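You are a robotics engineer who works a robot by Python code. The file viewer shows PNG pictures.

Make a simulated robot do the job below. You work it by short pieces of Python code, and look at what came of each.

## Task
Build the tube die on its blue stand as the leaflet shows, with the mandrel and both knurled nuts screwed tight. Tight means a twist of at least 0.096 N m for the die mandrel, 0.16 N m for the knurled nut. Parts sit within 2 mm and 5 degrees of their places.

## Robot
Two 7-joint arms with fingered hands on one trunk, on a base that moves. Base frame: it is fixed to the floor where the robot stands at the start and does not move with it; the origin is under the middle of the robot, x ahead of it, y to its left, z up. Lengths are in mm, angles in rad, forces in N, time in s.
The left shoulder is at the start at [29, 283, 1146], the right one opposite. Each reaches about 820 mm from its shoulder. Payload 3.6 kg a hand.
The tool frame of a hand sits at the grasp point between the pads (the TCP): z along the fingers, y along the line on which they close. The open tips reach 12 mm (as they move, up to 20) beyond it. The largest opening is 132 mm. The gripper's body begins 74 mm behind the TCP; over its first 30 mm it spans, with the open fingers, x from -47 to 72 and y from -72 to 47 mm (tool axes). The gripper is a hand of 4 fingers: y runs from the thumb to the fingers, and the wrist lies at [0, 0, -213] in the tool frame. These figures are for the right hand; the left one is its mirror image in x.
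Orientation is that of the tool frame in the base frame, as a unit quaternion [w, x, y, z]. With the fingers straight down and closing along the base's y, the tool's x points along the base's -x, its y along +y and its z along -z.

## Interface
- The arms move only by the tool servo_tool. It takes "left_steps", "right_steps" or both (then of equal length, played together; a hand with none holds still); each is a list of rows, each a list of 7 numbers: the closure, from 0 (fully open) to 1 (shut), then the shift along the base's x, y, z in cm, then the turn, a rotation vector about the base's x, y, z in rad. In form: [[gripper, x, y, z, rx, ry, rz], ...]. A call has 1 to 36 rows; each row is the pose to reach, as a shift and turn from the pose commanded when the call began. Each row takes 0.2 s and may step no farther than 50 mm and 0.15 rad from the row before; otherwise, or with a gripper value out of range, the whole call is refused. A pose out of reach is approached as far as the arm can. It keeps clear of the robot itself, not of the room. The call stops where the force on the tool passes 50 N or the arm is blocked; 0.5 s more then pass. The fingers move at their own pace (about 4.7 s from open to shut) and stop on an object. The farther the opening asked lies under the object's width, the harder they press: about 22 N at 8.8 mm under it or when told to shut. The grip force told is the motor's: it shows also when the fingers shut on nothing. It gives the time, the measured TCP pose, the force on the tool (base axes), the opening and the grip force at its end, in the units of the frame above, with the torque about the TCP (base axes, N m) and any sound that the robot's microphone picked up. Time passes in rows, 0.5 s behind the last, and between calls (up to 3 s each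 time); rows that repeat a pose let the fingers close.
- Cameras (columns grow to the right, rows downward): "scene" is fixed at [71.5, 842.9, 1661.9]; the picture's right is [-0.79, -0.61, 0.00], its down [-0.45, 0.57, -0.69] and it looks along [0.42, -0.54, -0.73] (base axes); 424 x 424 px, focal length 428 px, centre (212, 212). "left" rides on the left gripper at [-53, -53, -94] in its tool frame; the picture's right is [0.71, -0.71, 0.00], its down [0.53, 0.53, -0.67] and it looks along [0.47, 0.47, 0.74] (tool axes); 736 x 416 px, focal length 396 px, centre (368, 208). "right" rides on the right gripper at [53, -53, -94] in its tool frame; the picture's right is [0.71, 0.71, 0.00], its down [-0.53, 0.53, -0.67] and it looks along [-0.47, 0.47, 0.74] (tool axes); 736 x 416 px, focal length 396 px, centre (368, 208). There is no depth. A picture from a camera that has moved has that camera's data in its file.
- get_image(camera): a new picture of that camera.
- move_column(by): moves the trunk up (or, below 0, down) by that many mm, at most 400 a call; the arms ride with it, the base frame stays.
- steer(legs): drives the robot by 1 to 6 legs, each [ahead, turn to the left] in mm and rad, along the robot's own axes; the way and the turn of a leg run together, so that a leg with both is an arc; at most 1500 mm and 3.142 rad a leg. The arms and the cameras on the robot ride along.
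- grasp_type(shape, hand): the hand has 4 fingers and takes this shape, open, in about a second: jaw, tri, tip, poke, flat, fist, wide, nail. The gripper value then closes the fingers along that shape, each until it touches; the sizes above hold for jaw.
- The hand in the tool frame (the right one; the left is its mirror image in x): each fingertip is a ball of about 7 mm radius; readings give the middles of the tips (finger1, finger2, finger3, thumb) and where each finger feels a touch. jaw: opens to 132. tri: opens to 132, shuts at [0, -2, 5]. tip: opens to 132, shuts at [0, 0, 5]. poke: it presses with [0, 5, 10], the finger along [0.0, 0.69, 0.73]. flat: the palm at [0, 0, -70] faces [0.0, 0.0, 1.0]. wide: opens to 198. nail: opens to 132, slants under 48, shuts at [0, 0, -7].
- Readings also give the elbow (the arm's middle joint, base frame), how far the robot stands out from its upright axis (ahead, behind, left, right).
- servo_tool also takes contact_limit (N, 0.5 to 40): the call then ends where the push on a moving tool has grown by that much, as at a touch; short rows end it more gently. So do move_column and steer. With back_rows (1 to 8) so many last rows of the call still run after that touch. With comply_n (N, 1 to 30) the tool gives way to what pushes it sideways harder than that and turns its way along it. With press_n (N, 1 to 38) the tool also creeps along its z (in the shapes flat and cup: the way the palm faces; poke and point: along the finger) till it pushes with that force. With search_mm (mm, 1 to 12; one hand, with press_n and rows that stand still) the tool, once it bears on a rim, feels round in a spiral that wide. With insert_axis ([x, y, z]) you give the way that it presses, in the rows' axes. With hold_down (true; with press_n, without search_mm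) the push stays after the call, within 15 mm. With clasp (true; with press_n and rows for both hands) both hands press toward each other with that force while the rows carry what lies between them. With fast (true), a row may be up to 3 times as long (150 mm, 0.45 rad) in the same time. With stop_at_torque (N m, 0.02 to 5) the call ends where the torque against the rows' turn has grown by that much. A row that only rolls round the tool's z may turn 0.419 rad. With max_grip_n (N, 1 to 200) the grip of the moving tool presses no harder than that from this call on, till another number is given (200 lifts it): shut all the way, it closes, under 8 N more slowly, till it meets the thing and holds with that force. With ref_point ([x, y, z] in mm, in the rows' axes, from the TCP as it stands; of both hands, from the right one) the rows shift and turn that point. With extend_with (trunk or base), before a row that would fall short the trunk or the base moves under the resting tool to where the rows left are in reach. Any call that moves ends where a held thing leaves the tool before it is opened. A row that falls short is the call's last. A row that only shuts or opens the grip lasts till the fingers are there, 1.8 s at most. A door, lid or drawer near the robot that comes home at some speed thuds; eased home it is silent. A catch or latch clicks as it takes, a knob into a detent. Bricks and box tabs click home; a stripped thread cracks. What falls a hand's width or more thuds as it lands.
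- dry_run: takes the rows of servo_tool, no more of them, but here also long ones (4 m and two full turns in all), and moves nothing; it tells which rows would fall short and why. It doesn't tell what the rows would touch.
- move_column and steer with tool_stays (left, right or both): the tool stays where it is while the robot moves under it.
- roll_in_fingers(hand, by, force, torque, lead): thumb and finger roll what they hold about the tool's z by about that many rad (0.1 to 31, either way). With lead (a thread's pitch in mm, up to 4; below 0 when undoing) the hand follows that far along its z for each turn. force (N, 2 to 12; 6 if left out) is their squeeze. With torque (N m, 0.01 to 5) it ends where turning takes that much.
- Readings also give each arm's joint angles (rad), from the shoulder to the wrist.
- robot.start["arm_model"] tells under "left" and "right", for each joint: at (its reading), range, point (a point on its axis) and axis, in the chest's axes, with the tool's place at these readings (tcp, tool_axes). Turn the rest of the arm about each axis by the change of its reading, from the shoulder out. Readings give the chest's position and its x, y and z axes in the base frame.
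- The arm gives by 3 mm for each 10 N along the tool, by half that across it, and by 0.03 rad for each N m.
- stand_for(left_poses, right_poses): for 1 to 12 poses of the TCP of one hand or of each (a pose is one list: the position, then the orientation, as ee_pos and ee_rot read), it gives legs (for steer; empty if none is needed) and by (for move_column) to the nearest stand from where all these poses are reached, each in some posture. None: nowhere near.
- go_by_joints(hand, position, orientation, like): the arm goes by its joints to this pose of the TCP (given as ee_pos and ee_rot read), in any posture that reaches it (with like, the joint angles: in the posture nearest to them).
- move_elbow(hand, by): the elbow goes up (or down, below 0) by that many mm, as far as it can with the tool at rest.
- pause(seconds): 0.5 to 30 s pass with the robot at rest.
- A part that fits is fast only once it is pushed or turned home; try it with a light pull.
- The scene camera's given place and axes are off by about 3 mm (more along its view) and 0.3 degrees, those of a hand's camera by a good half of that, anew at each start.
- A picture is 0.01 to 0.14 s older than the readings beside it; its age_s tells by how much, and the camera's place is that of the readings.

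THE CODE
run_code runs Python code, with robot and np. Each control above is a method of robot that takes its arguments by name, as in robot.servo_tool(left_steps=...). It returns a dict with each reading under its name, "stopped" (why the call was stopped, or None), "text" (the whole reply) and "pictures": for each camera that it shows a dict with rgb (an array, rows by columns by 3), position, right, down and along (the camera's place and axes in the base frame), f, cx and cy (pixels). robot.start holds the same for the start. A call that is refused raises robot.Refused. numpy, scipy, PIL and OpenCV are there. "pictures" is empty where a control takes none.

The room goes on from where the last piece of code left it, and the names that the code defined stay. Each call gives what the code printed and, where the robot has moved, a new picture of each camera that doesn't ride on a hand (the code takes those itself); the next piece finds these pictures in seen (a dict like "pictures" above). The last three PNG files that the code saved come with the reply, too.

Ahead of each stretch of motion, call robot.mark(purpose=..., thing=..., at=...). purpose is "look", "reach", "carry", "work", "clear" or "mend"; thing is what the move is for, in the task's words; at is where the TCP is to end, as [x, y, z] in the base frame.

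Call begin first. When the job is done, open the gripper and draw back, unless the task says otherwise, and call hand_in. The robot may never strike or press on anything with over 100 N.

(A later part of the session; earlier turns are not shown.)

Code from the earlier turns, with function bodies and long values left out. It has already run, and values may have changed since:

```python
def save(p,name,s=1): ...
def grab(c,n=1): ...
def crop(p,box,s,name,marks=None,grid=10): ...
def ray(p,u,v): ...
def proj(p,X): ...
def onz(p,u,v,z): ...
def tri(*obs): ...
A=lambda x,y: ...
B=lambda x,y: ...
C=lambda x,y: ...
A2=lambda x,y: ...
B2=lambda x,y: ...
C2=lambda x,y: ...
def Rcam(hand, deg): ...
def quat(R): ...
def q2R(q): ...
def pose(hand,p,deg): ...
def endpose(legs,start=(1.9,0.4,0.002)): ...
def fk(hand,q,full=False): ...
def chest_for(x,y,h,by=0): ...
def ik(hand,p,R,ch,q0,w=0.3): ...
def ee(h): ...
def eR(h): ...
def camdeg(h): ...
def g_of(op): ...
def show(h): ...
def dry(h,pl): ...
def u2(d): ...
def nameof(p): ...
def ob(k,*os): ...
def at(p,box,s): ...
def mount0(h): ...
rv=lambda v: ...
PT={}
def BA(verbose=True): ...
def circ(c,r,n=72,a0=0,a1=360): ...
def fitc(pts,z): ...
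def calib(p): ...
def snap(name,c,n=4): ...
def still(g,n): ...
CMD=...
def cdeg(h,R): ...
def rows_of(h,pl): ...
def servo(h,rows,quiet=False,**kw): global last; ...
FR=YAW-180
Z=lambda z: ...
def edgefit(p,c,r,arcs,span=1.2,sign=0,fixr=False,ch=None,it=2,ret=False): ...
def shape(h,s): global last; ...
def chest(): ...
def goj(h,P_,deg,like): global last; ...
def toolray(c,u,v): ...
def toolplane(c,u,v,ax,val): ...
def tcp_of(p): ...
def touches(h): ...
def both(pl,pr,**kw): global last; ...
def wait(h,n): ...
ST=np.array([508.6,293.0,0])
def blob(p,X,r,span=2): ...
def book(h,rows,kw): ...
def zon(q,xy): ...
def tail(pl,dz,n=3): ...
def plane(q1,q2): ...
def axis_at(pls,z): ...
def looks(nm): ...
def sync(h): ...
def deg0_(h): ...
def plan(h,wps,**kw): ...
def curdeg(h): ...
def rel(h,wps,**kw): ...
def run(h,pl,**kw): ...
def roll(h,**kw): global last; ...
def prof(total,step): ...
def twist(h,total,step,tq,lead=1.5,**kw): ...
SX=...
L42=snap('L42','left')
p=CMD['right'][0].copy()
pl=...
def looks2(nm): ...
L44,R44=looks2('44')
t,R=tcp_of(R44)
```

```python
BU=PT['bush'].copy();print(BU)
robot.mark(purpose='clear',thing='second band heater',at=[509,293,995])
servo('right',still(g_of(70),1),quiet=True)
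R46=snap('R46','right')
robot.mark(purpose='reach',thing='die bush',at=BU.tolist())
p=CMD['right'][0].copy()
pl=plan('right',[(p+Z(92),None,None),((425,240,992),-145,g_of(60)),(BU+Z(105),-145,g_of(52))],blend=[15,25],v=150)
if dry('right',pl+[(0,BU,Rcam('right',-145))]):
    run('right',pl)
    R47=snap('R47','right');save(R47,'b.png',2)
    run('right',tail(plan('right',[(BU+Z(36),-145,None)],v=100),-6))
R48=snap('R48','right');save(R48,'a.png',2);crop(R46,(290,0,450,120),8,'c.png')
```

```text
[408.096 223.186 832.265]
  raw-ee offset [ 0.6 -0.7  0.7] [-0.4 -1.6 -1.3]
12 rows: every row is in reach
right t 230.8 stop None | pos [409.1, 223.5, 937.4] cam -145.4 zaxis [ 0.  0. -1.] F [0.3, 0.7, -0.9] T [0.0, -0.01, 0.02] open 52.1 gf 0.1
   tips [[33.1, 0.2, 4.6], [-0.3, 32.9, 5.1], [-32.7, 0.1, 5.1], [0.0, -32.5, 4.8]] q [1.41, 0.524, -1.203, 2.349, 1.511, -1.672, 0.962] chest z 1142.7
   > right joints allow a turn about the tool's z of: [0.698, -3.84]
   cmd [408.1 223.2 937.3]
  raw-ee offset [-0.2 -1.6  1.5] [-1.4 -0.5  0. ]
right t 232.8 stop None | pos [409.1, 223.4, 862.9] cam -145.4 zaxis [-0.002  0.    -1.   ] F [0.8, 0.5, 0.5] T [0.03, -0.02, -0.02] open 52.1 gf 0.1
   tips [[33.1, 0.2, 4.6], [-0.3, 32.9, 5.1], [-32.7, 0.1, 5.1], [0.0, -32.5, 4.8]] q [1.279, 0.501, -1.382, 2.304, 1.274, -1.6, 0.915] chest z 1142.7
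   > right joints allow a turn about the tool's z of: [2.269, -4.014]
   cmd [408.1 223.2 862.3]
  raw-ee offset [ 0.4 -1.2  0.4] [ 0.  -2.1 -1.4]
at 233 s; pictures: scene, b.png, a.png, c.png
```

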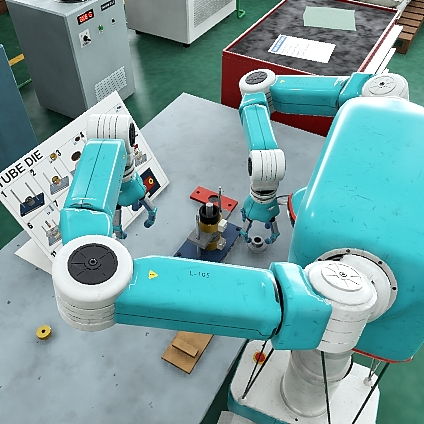

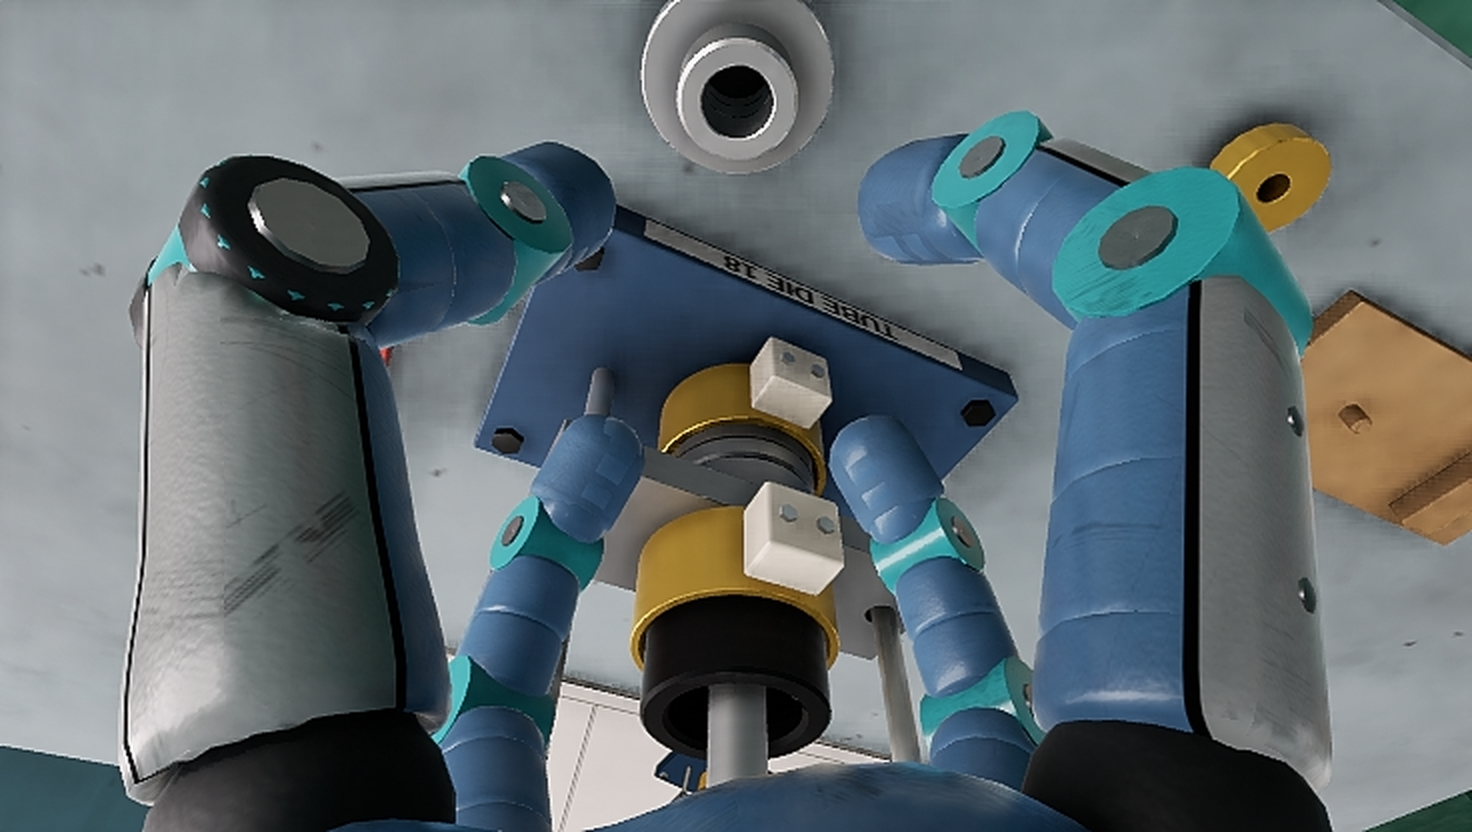

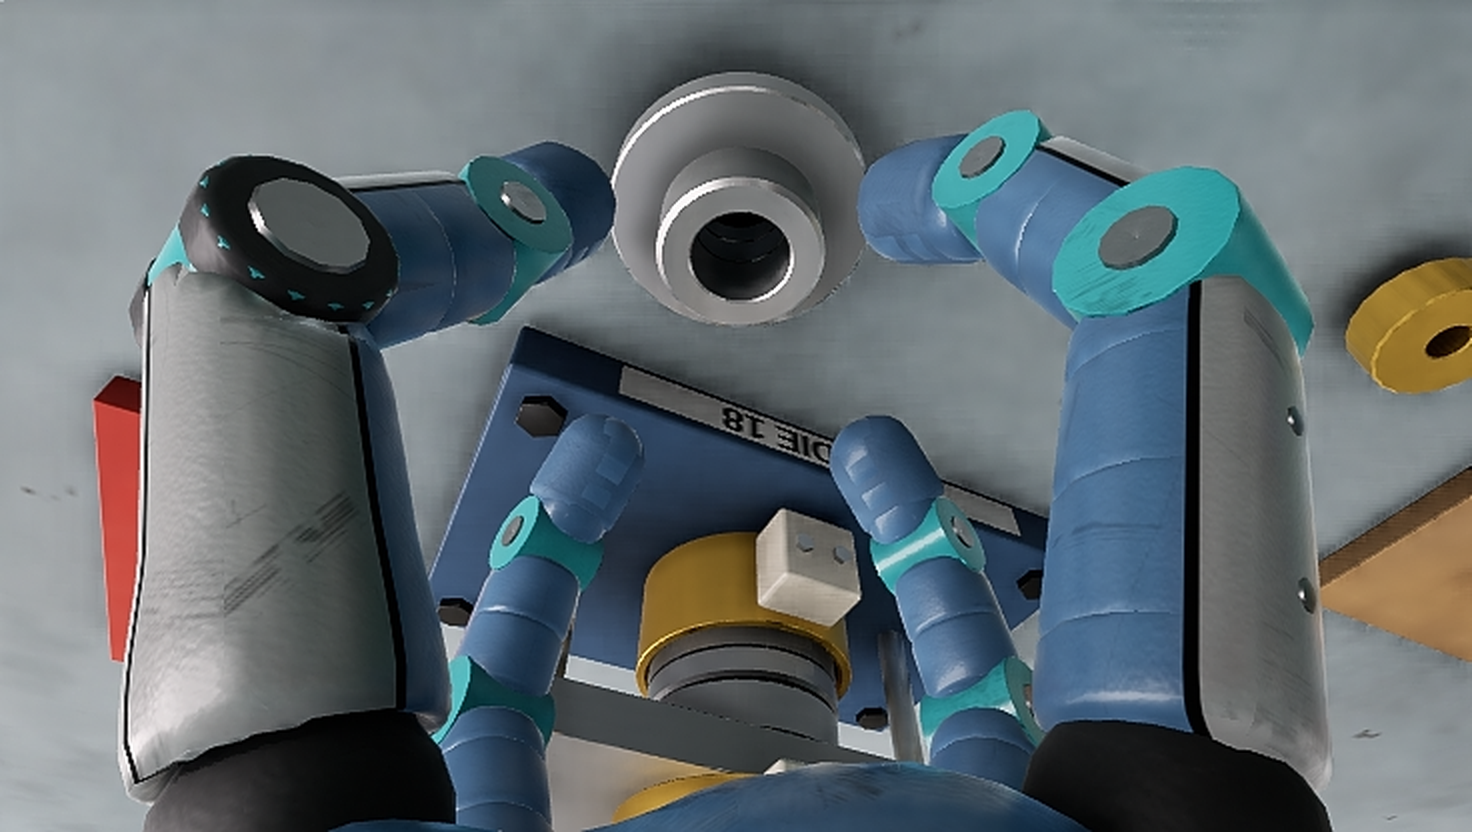

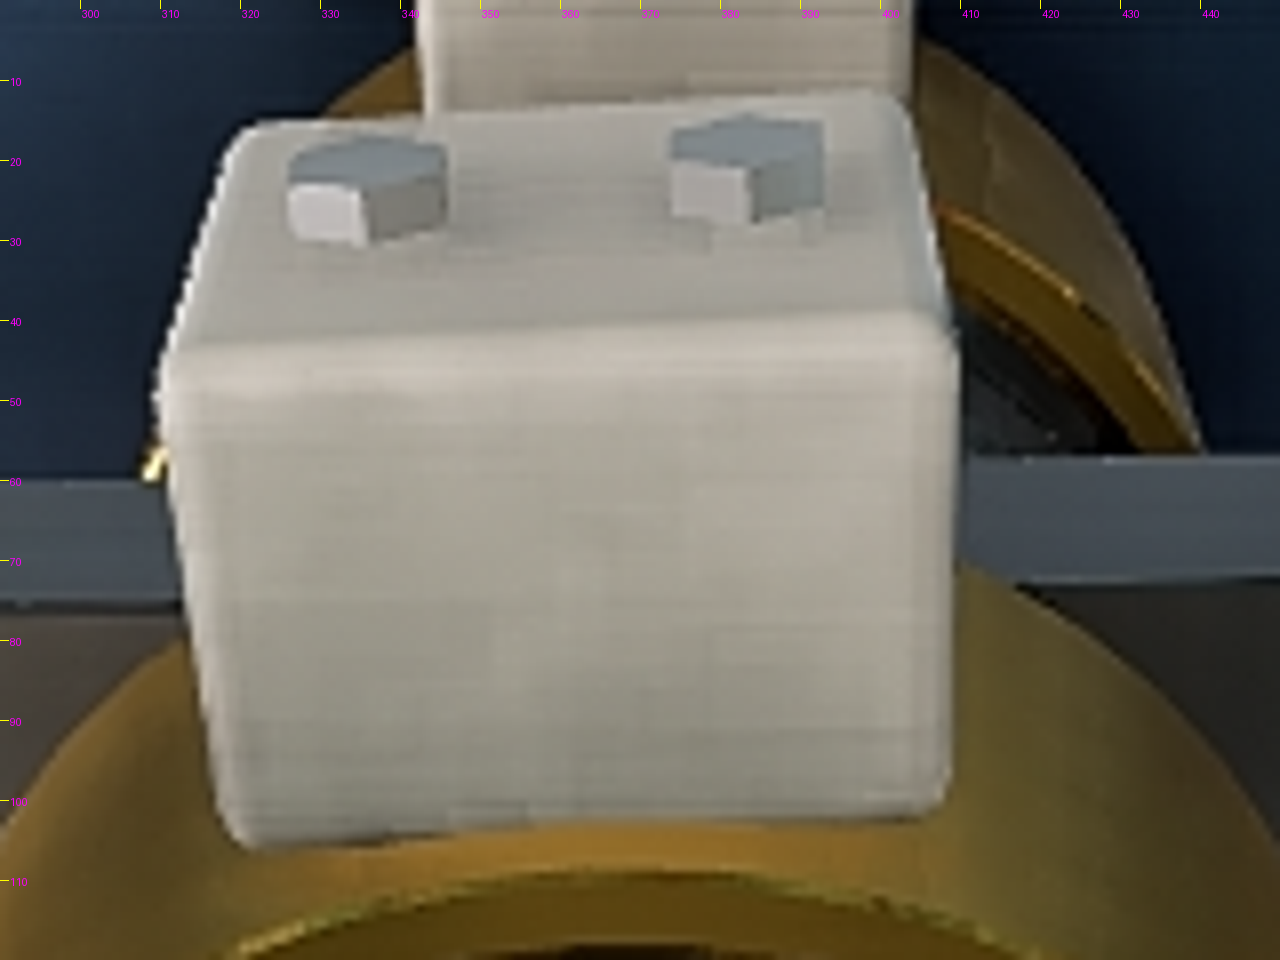

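```python
a=at(R47,(0,0),2);b=at(R48,(0,0),2)
ob('bolt_nl',a(978,414));ob('bolt_fr',a(507,442));ob('c_nl',a(1018,399));ob('nut1',a(1273,188),b(1449,342));ob('c_nr',b(511,364));ob('bolt_nr',b(540,420));ob('w3',a(1446,545))
for p in (R47,R48):
    o=edgefit(p,BU,9.3,[(0,360)],span=2.5,sign=1,it=3);print(o);ob('bush',(p,*proj(p,o[0])[0]))
c=at(L42,(0,0),2);ob('bolt_fl',c(750.5,286));ob('bolt_nl',c(582,357));ob('bush',c(608,570));ob('red_h2',c(1038,519));ob('red_h1',c(868,567.5));ob('rodL',c(666,632));ob('rodR',c(792,759))
BA()
for k in ['adap','bush','rodL','rodR','nut1','nut2','red_h1','red_h2']: print(k,PT[k].round(1))
def term(c,z,ang):
    f=u2(188.4+ang);l=u2(278.4+ang);return np.array([c+Z(z+dz)+f*r+l*s for r in (29,43) for s in np.linspace(-11,11,9) for dz in (3,23)])
crop(R47,(310,150,450,330),7,'a.png',marks=[term(ST,815,0),term(SX,881.5,0),circ(ST+Z(841),29.3),circ(SX+Z(907.5),29.3)])
crop(R48,(310,230,450,370),7,'b.png',marks=[term(ST,815,0),circ(ST+Z(841),29.3)])
print(tcp_of(R48)[0])
```

```text
(array([408.03, 222.77, 832.26]), 8.95, 0.0, 120)
(array([407.66, 223.17, 832.26]), 8.93, 0.0, 120)
R1 rms 0.39 [('body', [-0.2, 1.4])]
R2 rms 0.16 []
R0 rms 0.32 [('rodR', [-0.0, 1.2])]
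S0 rms 0.21 []
S1 rms 0.15 []
R3 rms 0.20 []
R4 rms 0.18 []
R5 rms 0.29 []
R6 rms 0.32 []
L3 rms 0.38 []
L4 rms 0.51 []
L7 rms 0.34 []
L10 rms 0.44 []
L15 rms 0.23 []
R16 rms 0.22 []
L16 rms 0.35 []
R18 rms 0.24 []
R23 rms 0.24 []
R24 rms 0.43 [('nut2', [-1.3, 0.8])]
L31 rms 0.30 []
L42 rms 0.22 []
R47 rms 0.30 []
R48 rms 0.28 []
 tool right [-0.2 -0.2]
 tool right [0.5 0. ]
 tool right [2.3 3. ]
 tool right [0.9 3.3]
 tool left [-4.8 -3. ]
 tool left [-4.8 -0.9]
 tool left [-1.9 -6.1]
 tool left [ 5.7 -5.2]
 tool left [-0.4 -1.6]
 tool left [ 2.2 -1.6]
scene [-0.4  2.2  6.3 -7.2  1.   4.9] right [-0.2 -0.3  1.  -1.1 -1.5 -0.9 -0.7  1.1 -1.6  0.6 -0.9  0.8] left [-1.7 -1.3  0.7 -0.8  0.5 -1.6  1.5 -1.1 -1.2  0.5  0.3  1.3]
adap [508.1 292.8 856.9]
bush [407.8 222.9 832. ]
rodL [501.1 343.9 965.8]
rodR [516.2 241.8 966.1]
nut1 [345.1 367.2 816.7]
nut2 [633.8 713.4 814.9]
red_h1 [548.5 149.4 810.2]
red_h2 [651.8 164.4 810.6]
[409.239 223.294 862.668]
at 233 s; pictures: a.png, b.png
```

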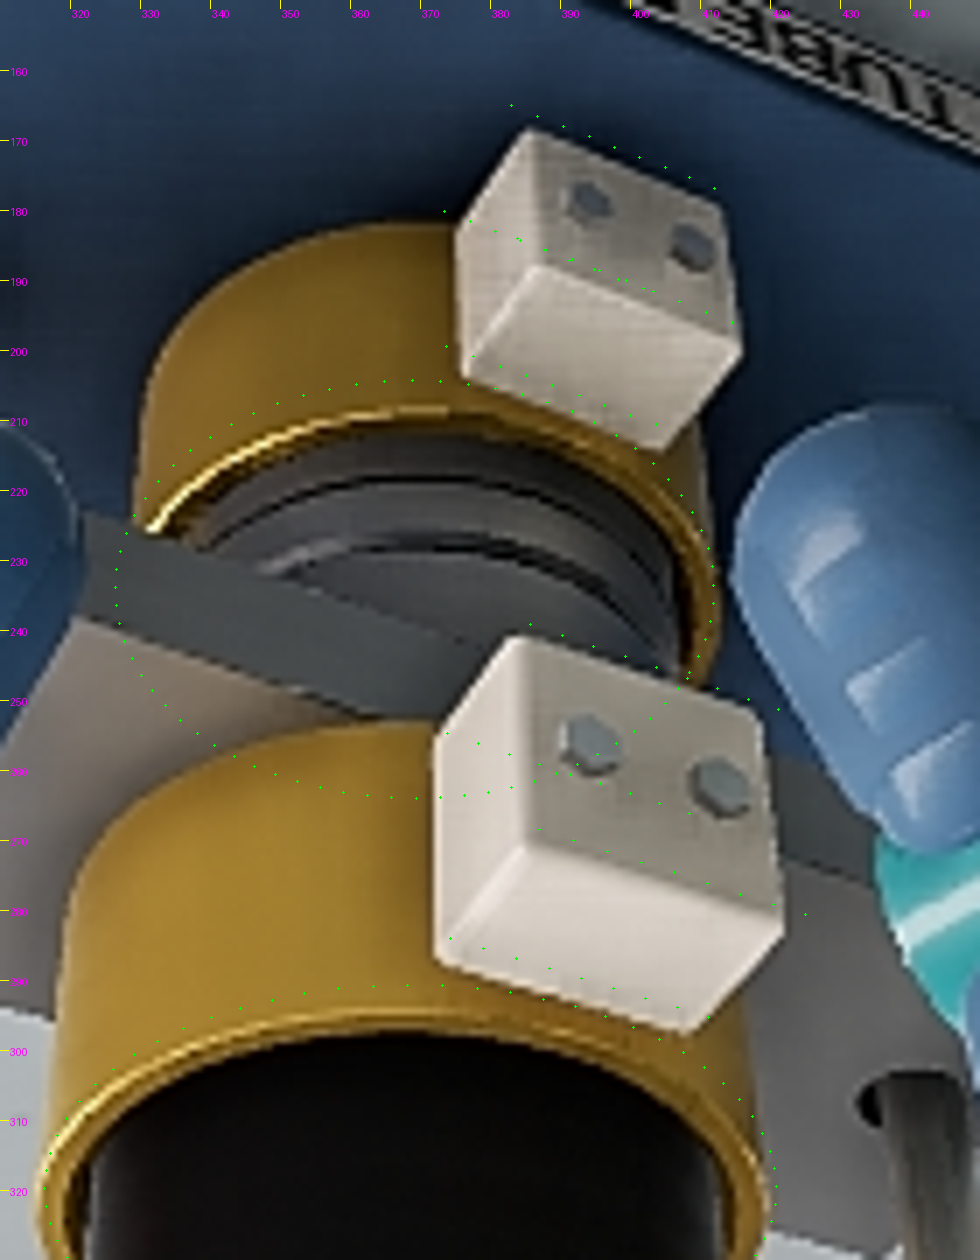

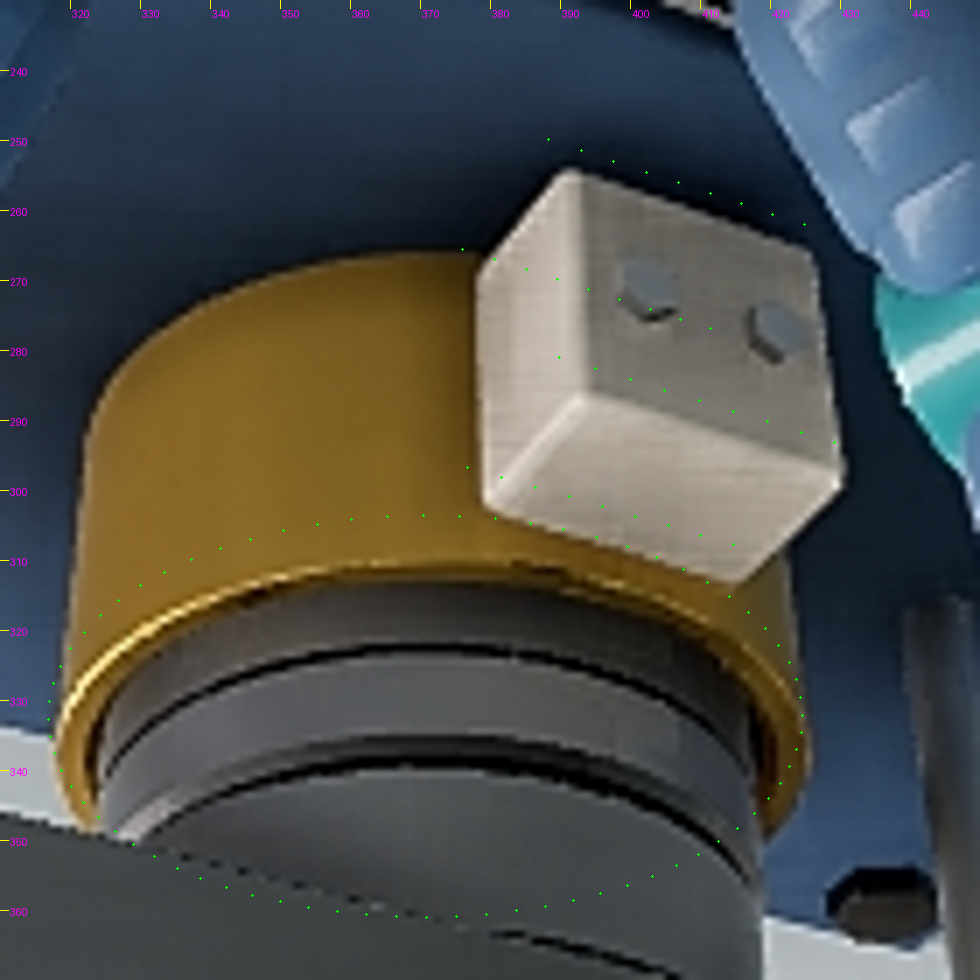

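```python
CMD['right'][0]=tcp_of(R48)[0];BU=np.r_[PT['bush'][:2],830.]
run('right',plan('right',[(BU+Z(18),-145,None),(BU,-145,g_of(42))],v=60,blend=8),quiet=True)
servo('right',still(g_of(20),2),max_grip_n=14)
R49=snap('R49','right');save(R49,'c.png',2)
if len(touches('right'))==4:
    SX=np.array([509.2,292.9,0])
    robot.mark(purpose='carry',thing='die bush',at=(SX+Z(951)).tolist())
    pl=tail(plan('right',[(BU+Z(120),None,None),((445,265,1008),FR,None),(SX+Z(1008),FR,None),(SX+Z(998),None,None)],blend=[30,25,8],v=130),-5,4)
    if dry('right',pl): run('right',pl)
    L50,R50=looks2('50')
```

```text
right t 235.7 stop None | pos [407.3, 223.0, 829.7] cam -145.4 zaxis [ 0.  0. -1.] F [0.5, 0.1, 0.1] T [-0.02, 0.01, -0.02] open 31.9 gf 9.7
   tips [[18.7, 0.2, 4.0], [-0.1, 19.1, 3.0], [-18.5, 0.4, 3.6], [-0.2, -19.0, 3.7]] q [1.225, 0.487, -1.457, 2.265, 1.175, -1.564, 0.894] chest z 1142.7
   > left_mean force: [0.17, -0.09, -0.02]
   > right_mean force: [0.16, 0.11, 0.93]
   > right_touch: [[13.9, -0.7, 4.4], [0.6, 13.9, 3.5], [-14.9, 0.2, 3.1], [0.5, -15.7, 4.6]]
   > right joints allow a turn about the tool's z of: [2.269, -4.189]
   cmd [407.5 223.3 830. ]
  raw-ee offset [ 1.3 -1.4  1.1] [-0.1 -0.3 -1.6]
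17 rows: every row is in reach
right t 239.3 stop None | pos [508.5, 292.5, 993.5] cam -171.6 zaxis [-0.     0.006 -1.   ] F [0.2, 0.0, -2.3] T [-0.01, -0.01, -0.02] open 32.5 gf 13.7
   tips [[17.5, -0.1, 2.3], [-0.9, 18.1, 2.9], [-19.1, 0.7, 2.9], [0.4, -19.3, 3.4]] q [1.532, 0.501, -1.107, 1.89, 1.611, -1.717, 1.023] chest z 1142.7
   > right_touch: [[13.9, -0.6, 3.4], [0.4, 13.5, 2.9], [-14.5, 0.1, 3.3], [-0.5, -13.6, 3.1]]
   > right joints allow a turn about the tool's z of: [1.92, -4.014]
   cmd [509.2 292.9 993. ]
  raw-ee offset [-0.1  2.   0.5] [-1.8 -1.3 -1.1]
  raw-ee offset [ 1.3 -2.   2.2] [-2.4 -0.3  1.5]
at 239 s; pictures: scene, c.png, a.png, b.png
```

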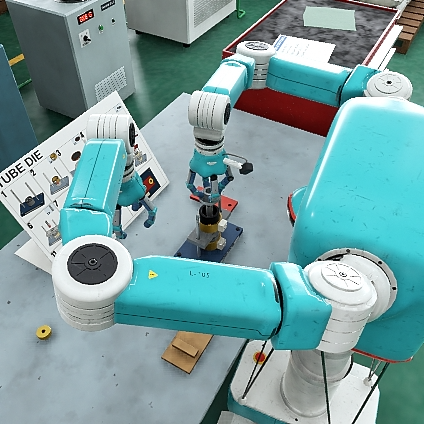

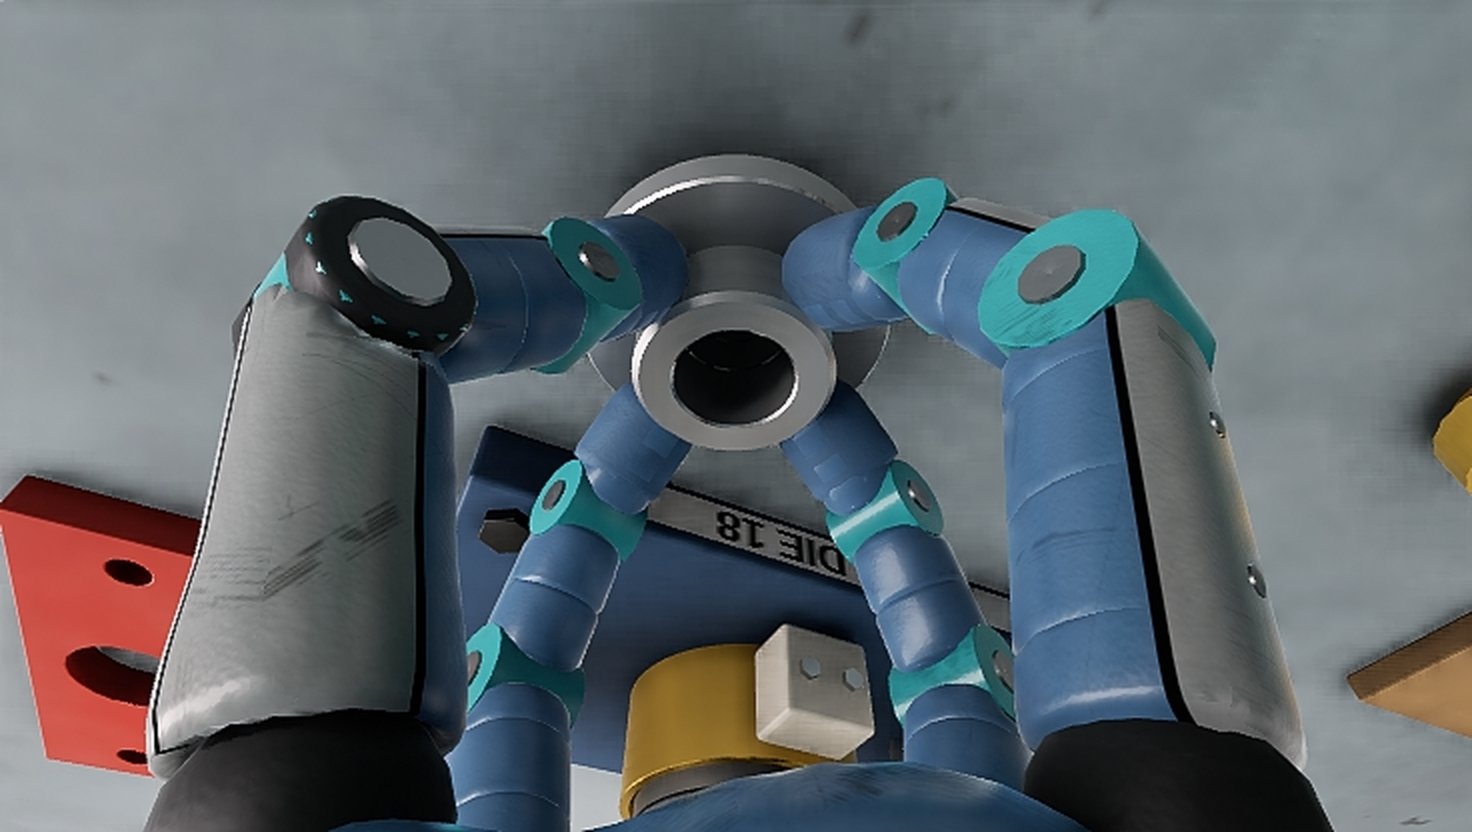

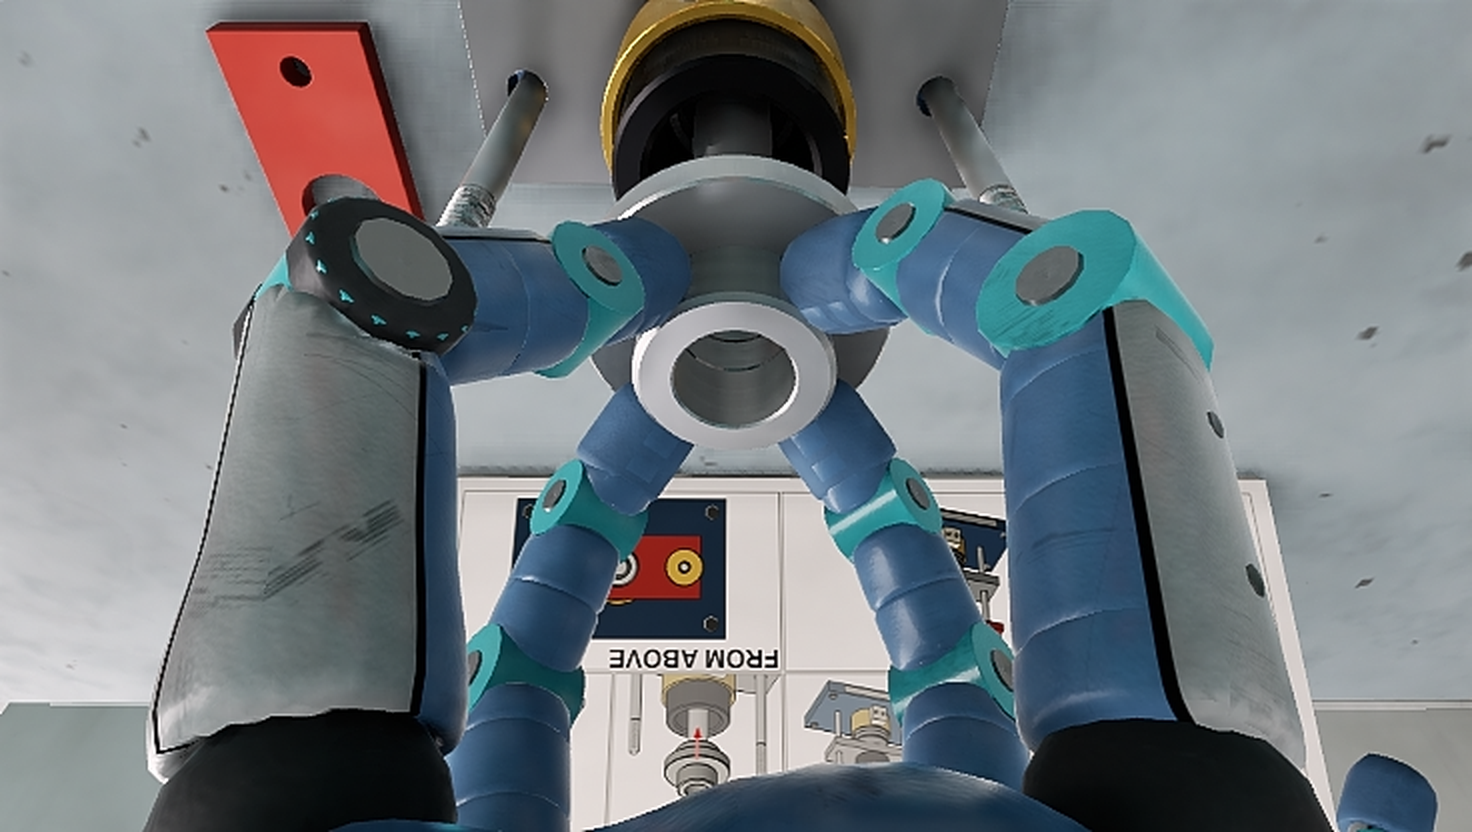

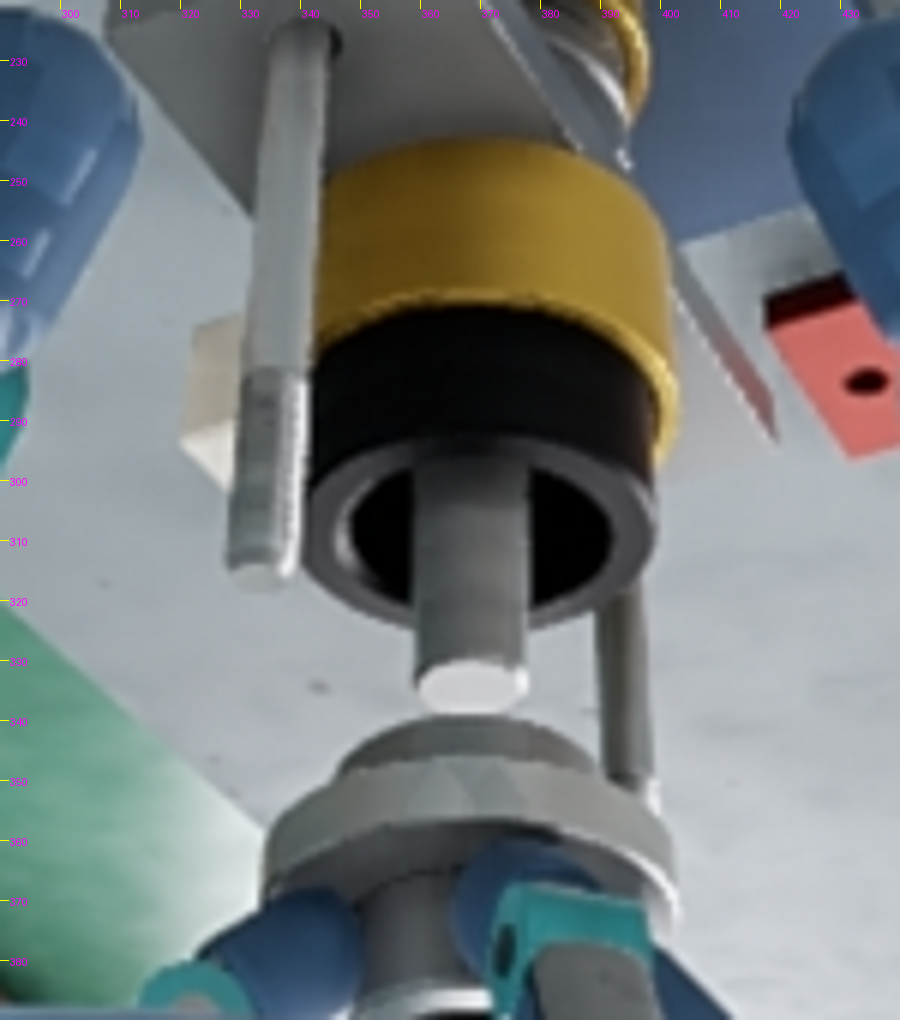

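```python
run('right',rel('right',[((.9,-.4,-5),0,None),((.9,-.4,-47),0,None)],v=20,blend=2),contact_limit=6)
L51,R51=looks2('51')
```

```text
right t 242.3 stop None | pos [509.9, 293.5, 948.1] cam -171.6 zaxis [ 0.002  0.006 -1.   ] F [0.1, 0.5, 2.8] T [-0.01, -0.01, 0.03] open 32.5 gf 14.2
   tips [[17.5, -0.1, 2.3], [-0.9, 18.1, 2.9], [-19.1, 0.7, 2.9], [0.4, -19.3, 3.4]] q [1.457, 0.487, -1.175, 1.899, 1.515, -1.662, 1.014] chest z 1142.8
   > right_touch: [[14.5, 0.2, 2.9], [0.0, 14.0, 3.5], [-15.3, -0.2, 2.4], [-0.3, -14.7, 3.9]]
   > right joints allow a turn about the tool's z of: [1.92, -4.014]
   cmd [510.  292.8 946.6]
  raw-ee offset [-0.2  1.9  0.4] [-1.7 -1.6 -1.2]
  raw-ee offset [ 0.5 -1.8  1.2] [-1.2 -1.4  1.7]
at 242 s; pictures: scene, a.png, b.png
```

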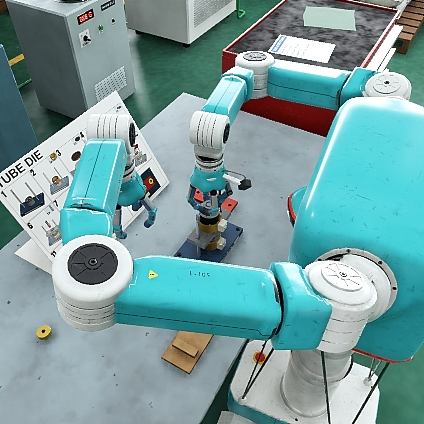

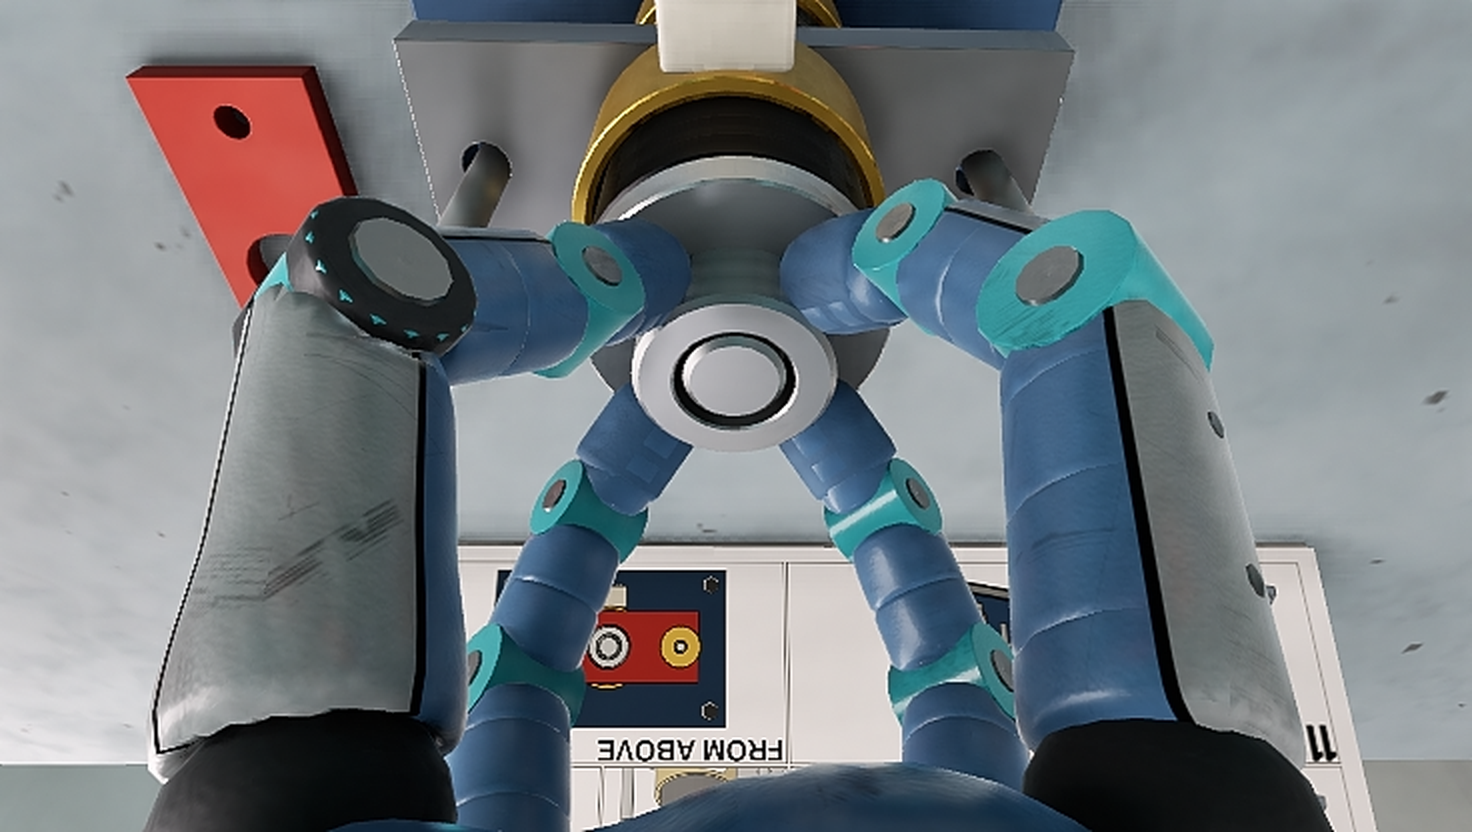

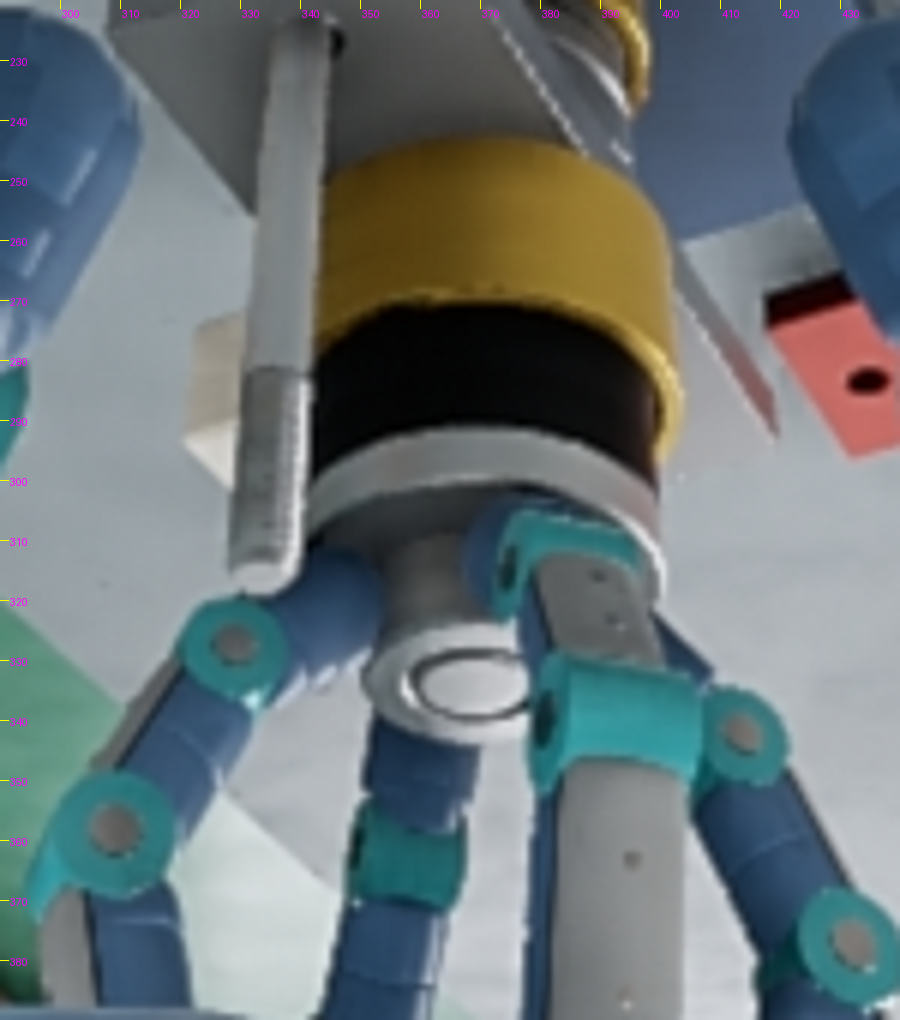

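```python
RP=(PT['red_h1']+PT['red_h2'])/2;d=PT['red_h2']-PT['red_h1'];ry=np.degrees(np.arctan2(d[1],d[0]));print(RP,ry)
robot.mark(purpose='clear',thing='die bush',at=[509,293,1000])
servo('right',still(g_of(44),1),quiet=True);sync('right')
robot.mark(purpose='reach',thing='red clamp plate',at=(RP+Z(3)).tolist())
p=CMD['right'][0].copy()
pl=tail(plan('right',[(p+Z(55),None,None),((585,205,998),-125,g_of(80)),(RP+Z(110),ry-90,g_of(92)),(RP+Z(44),ry-90,None)],blend=[15,30,30],v=160),-6)
if dry('right',pl): run('right',pl)
R52=snap('R52','right');save(R52,'a.png',2)
t,R=tcp_of(R52);hs=[blob(R52,PT[k],4.9)[0] for k in ('red_h1','red_h2')];d=hs[1]-hs[0];print(t,(hs[0]+hs[1])/2,np.linalg.norm(d),np.degrees(np.arctan2(d[1],d[0])))
print('bottom corner',zon(at(R48,(0,0),2)(115,376),PT['red_c1']),zon(at(R48,(0,0),2)(93,400),PT['red_c1']))
```

```text
[600.159 156.934 810.394] 8.278634101399717
20 rows: every row is in reach
right t 248.4 stop None | pos [599.5, 157.3, 844.4] cam -82.0 zaxis [-0.004  0.    -1.   ] F [0.4, -0.1, -0.5] T [0.02, 0.0, 0.0] open 91.2 gf 0.0
   tips [[51.9, -0.1, 4.4], [0.3, 53.0, 5.1], [-51.5, -0.3, 4.8], [0.5, -52.3, 5.3]] q [1.115, 0.855, -1.185, 1.943, 1.312, -1.527, -0.944] chest z 1142.7
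   > right joints allow a turn about the tool's z of: [4.189, -2.094]
   cmd [600.2 156.9 848.4]
  raw-ee offset [ 1.4 -1.8  2.3] [ 0.3 -2.5 -1. ]
[599.89  156.929 845.184] [600.365 156.52  810.395] 104.2363612181469 8.351650631442354
bottom corner [539.2 123.3 801.1] [539.2 123.3 810.3]
at 248 s; pictures: scene, a.png
```

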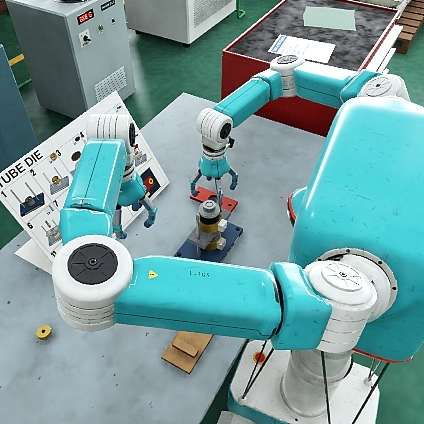

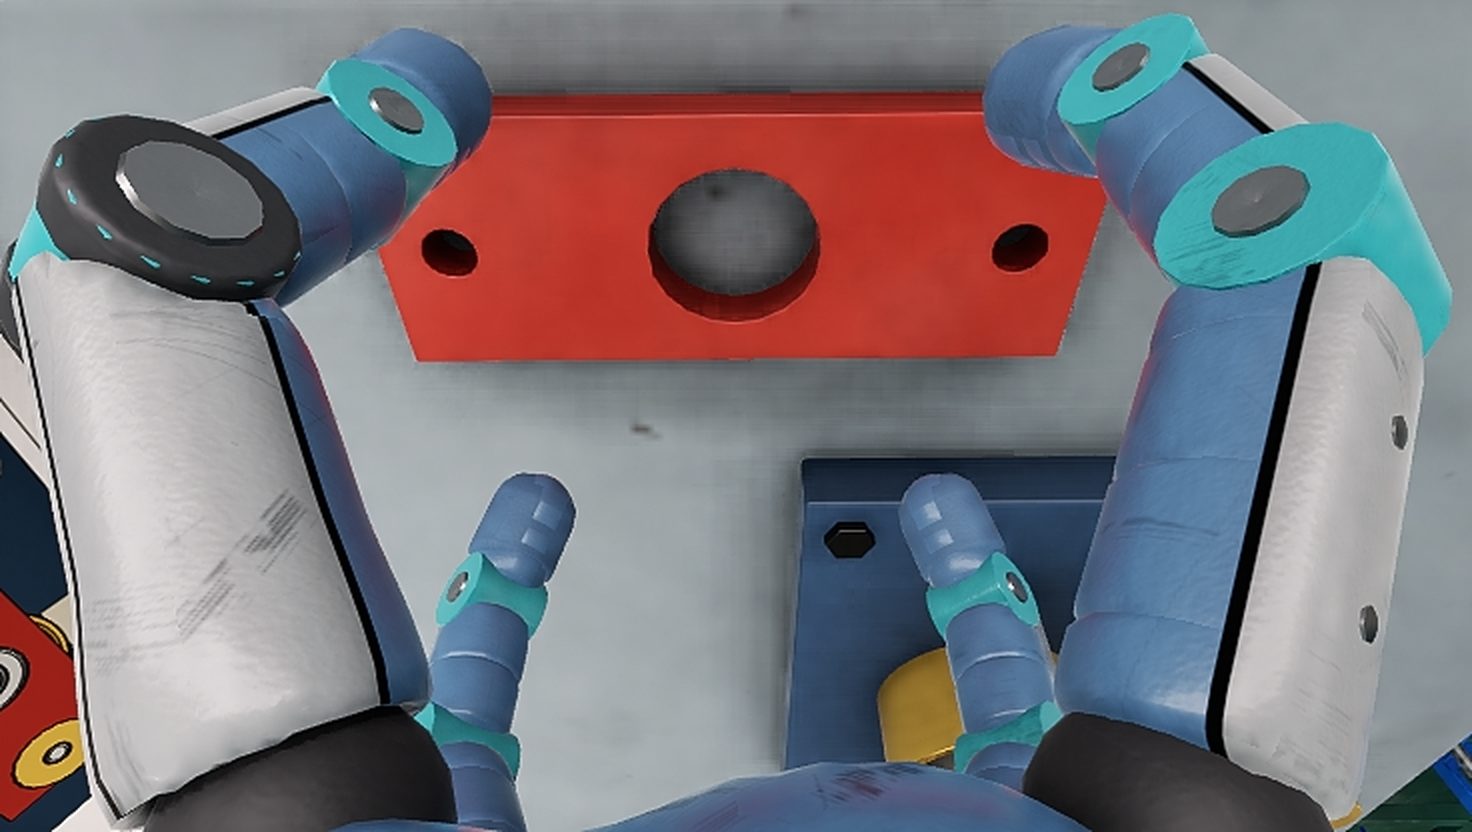

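```python
CMD['right']=[t,R];RP=np.r_[((hs[0]+hs[1])/2)[:2],810.]
run('right',plan('right',[(RP+Z(20),ry-90,g_of(84)),(RP,ry-90,None)],v=24,blend=5),contact_limit=2)
servo('right',still(g_of(58),3),max_grip_n=18)
R53=snap('R53','right');save(R53,'a.png',2)
```

```text
right t 251.0 stop stopped in row 10 (right hand): the force on the tool changed by as much as was asked; the commanded pose now lies on the row's line, as far along as the tool got | pos [601.1, 156.1, 813.3] cam -81.4 zaxis [-0.004 -0.    -1.   ] F [-0.9, 0.0, 2.0] T [0.05, 0.0, -0.02] open 83.4 gf 0.1
   tips [[49.5, 0.3, 4.9], [0.0, 49.2, 5.8], [-48.1, 0.0, 5.2], [0.1, -48.0, 5.3]] q [1.07, 0.827, -1.222, 1.899, 1.25, -1.478, -0.974] chest z 1142.7
   > right_touch: [[49.8, -1.9, 12.8], -, [-50.3, -1.3, 12.6], -]
   > right joints allow a turn about the tool's z of: [4.189, -2.094]
   > stopped in row 10 (right hand): the force on the tool changed by as much as was asked; the commanded pose now lies on the row's line, as far along as the tool got
   cmd [600.8 156.5 813. ]
right t 252.1 stop None | pos [600.8, 156.5, 812.9] cam -81.5 zaxis [-0.003  0.001 -1.   ] F [1.4, -0.1, -0.3] T [0.09, -0.06, -0.04] open 68.2 gf 17.8
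   tips [[40.8, -0.6, 4.9], [0.0, 41.0, 5.0], [-40.5, 0.3, 5.4], [-0.2, -40.3, 5.4]] q [1.068, 0.827, -1.223, 1.901, 1.248, -1.478, -0.97] chest z 1142.7
   > left_mean force: [0.08, -0.12, -0.19]
   > right_mean force: [0.31, 0.16, 0.89]
   > right_touch: [[38.6, 2.2, 5.5], [3.1, 37.6, 4.6], [-38.9, -2.0, 5.6], [-2.0, -37.9, 4.6]]
   > right joints allow a turn about the tool's z of: [4.189, -2.094]
   cmd [600.8 156.5 812.9]
  raw-ee offset [ 0.4 -0.7 -0. ] [ 1.1  1.5 -0.5]
at 252 s; pictures: scene, a.png
```

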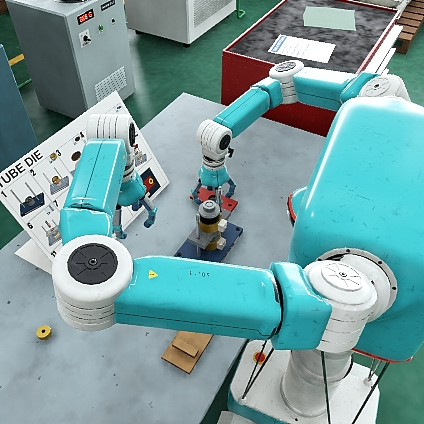

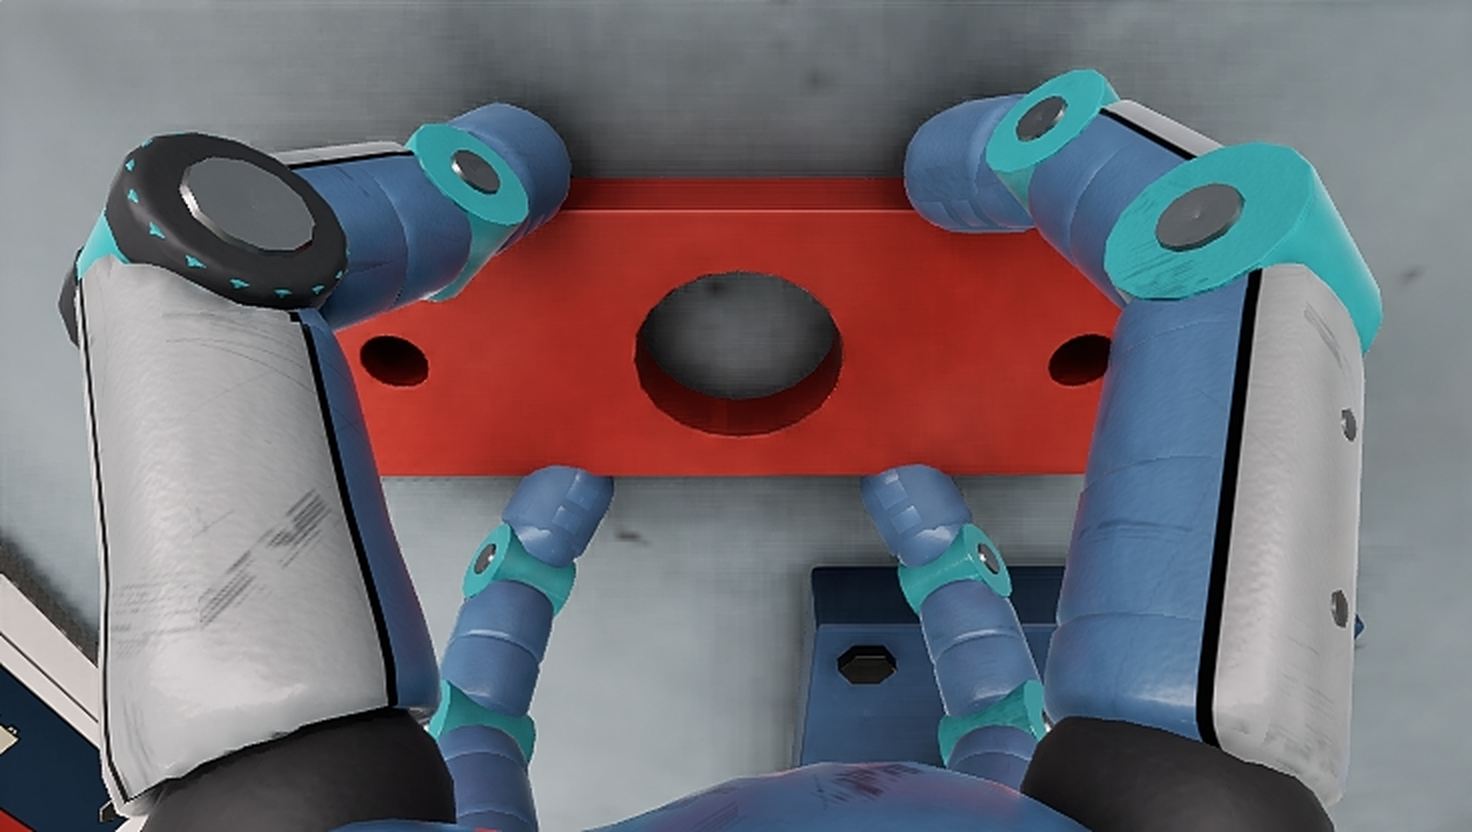

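```python
RM=(PT['rodL']+PT['rodR'])/2;RM[2]=0;TG=RM-.5*u2(98.4)
robot.mark(purpose='carry',thing='red clamp plate',at=(TG+Z(948)).tolist())
p=CMD['right'][0].copy()
pl=tail(plan('right',[(p+Z(35),None,None),((585,175,1003),-160,None),(TG+Z(1003),FR-.1,None),(TG+Z(990),None,None)],blend=[15,35,10],v=130),-5,5)
if dry('right',pl): run('right',pl)
L54,R54=looks2('54');t,R=tcp_of(R54);print(t,cdeg('right',R))
crop(R54,(200,0,540,230),4,'c.png',marks=[circ(RM+Z(z)+s*52.1*u2(98.4),4,24) for s in(-1,1) for z in (882,900)]+[circ(SX+Z(936),25),circ(SX+Z(909.5),29.3)],grid=20)
```

```text
24 rows: every row is in reach
right t 257.4 stop None | pos [509.3, 293.3, 987.0] cam -171.6 zaxis [ 0.003 -0.005 -1.   ] F [0.1, -0.2, -4.7] T [0.01, -0.01, 0.01] open 68.2 gf 18.4
   tips [[40.8, -0.6, 4.9], [0.0, 41.0, 5.0], [-40.5, 0.3, 5.4], [-0.2, -40.3, 5.4]] q [1.566, 0.511, -1.166, 1.888, 1.628, -1.669, 1.023] chest z 1142.3
   > right_touch: [[37.7, 2.8, 4.9], [2.3, 37.6, 5.1], [-37.7, -3.8, 4.9], [-3.9, -37.9, 5.7]]
   > right joints allow a turn about the tool's z of: [1.92, -4.014]
   cmd [508.7 292.3 985. ]
  raw-ee offset [-0.1  2.   0.4] [-1.8 -1.1 -1.1]
  raw-ee offset [-0.6 -1.9  0.9] [-1.4 -1.7  1.1]
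[508.679 293.06  987.152] -171.58874115992538
at 257 s; pictures: scene, a.png, b.png, c.png
```

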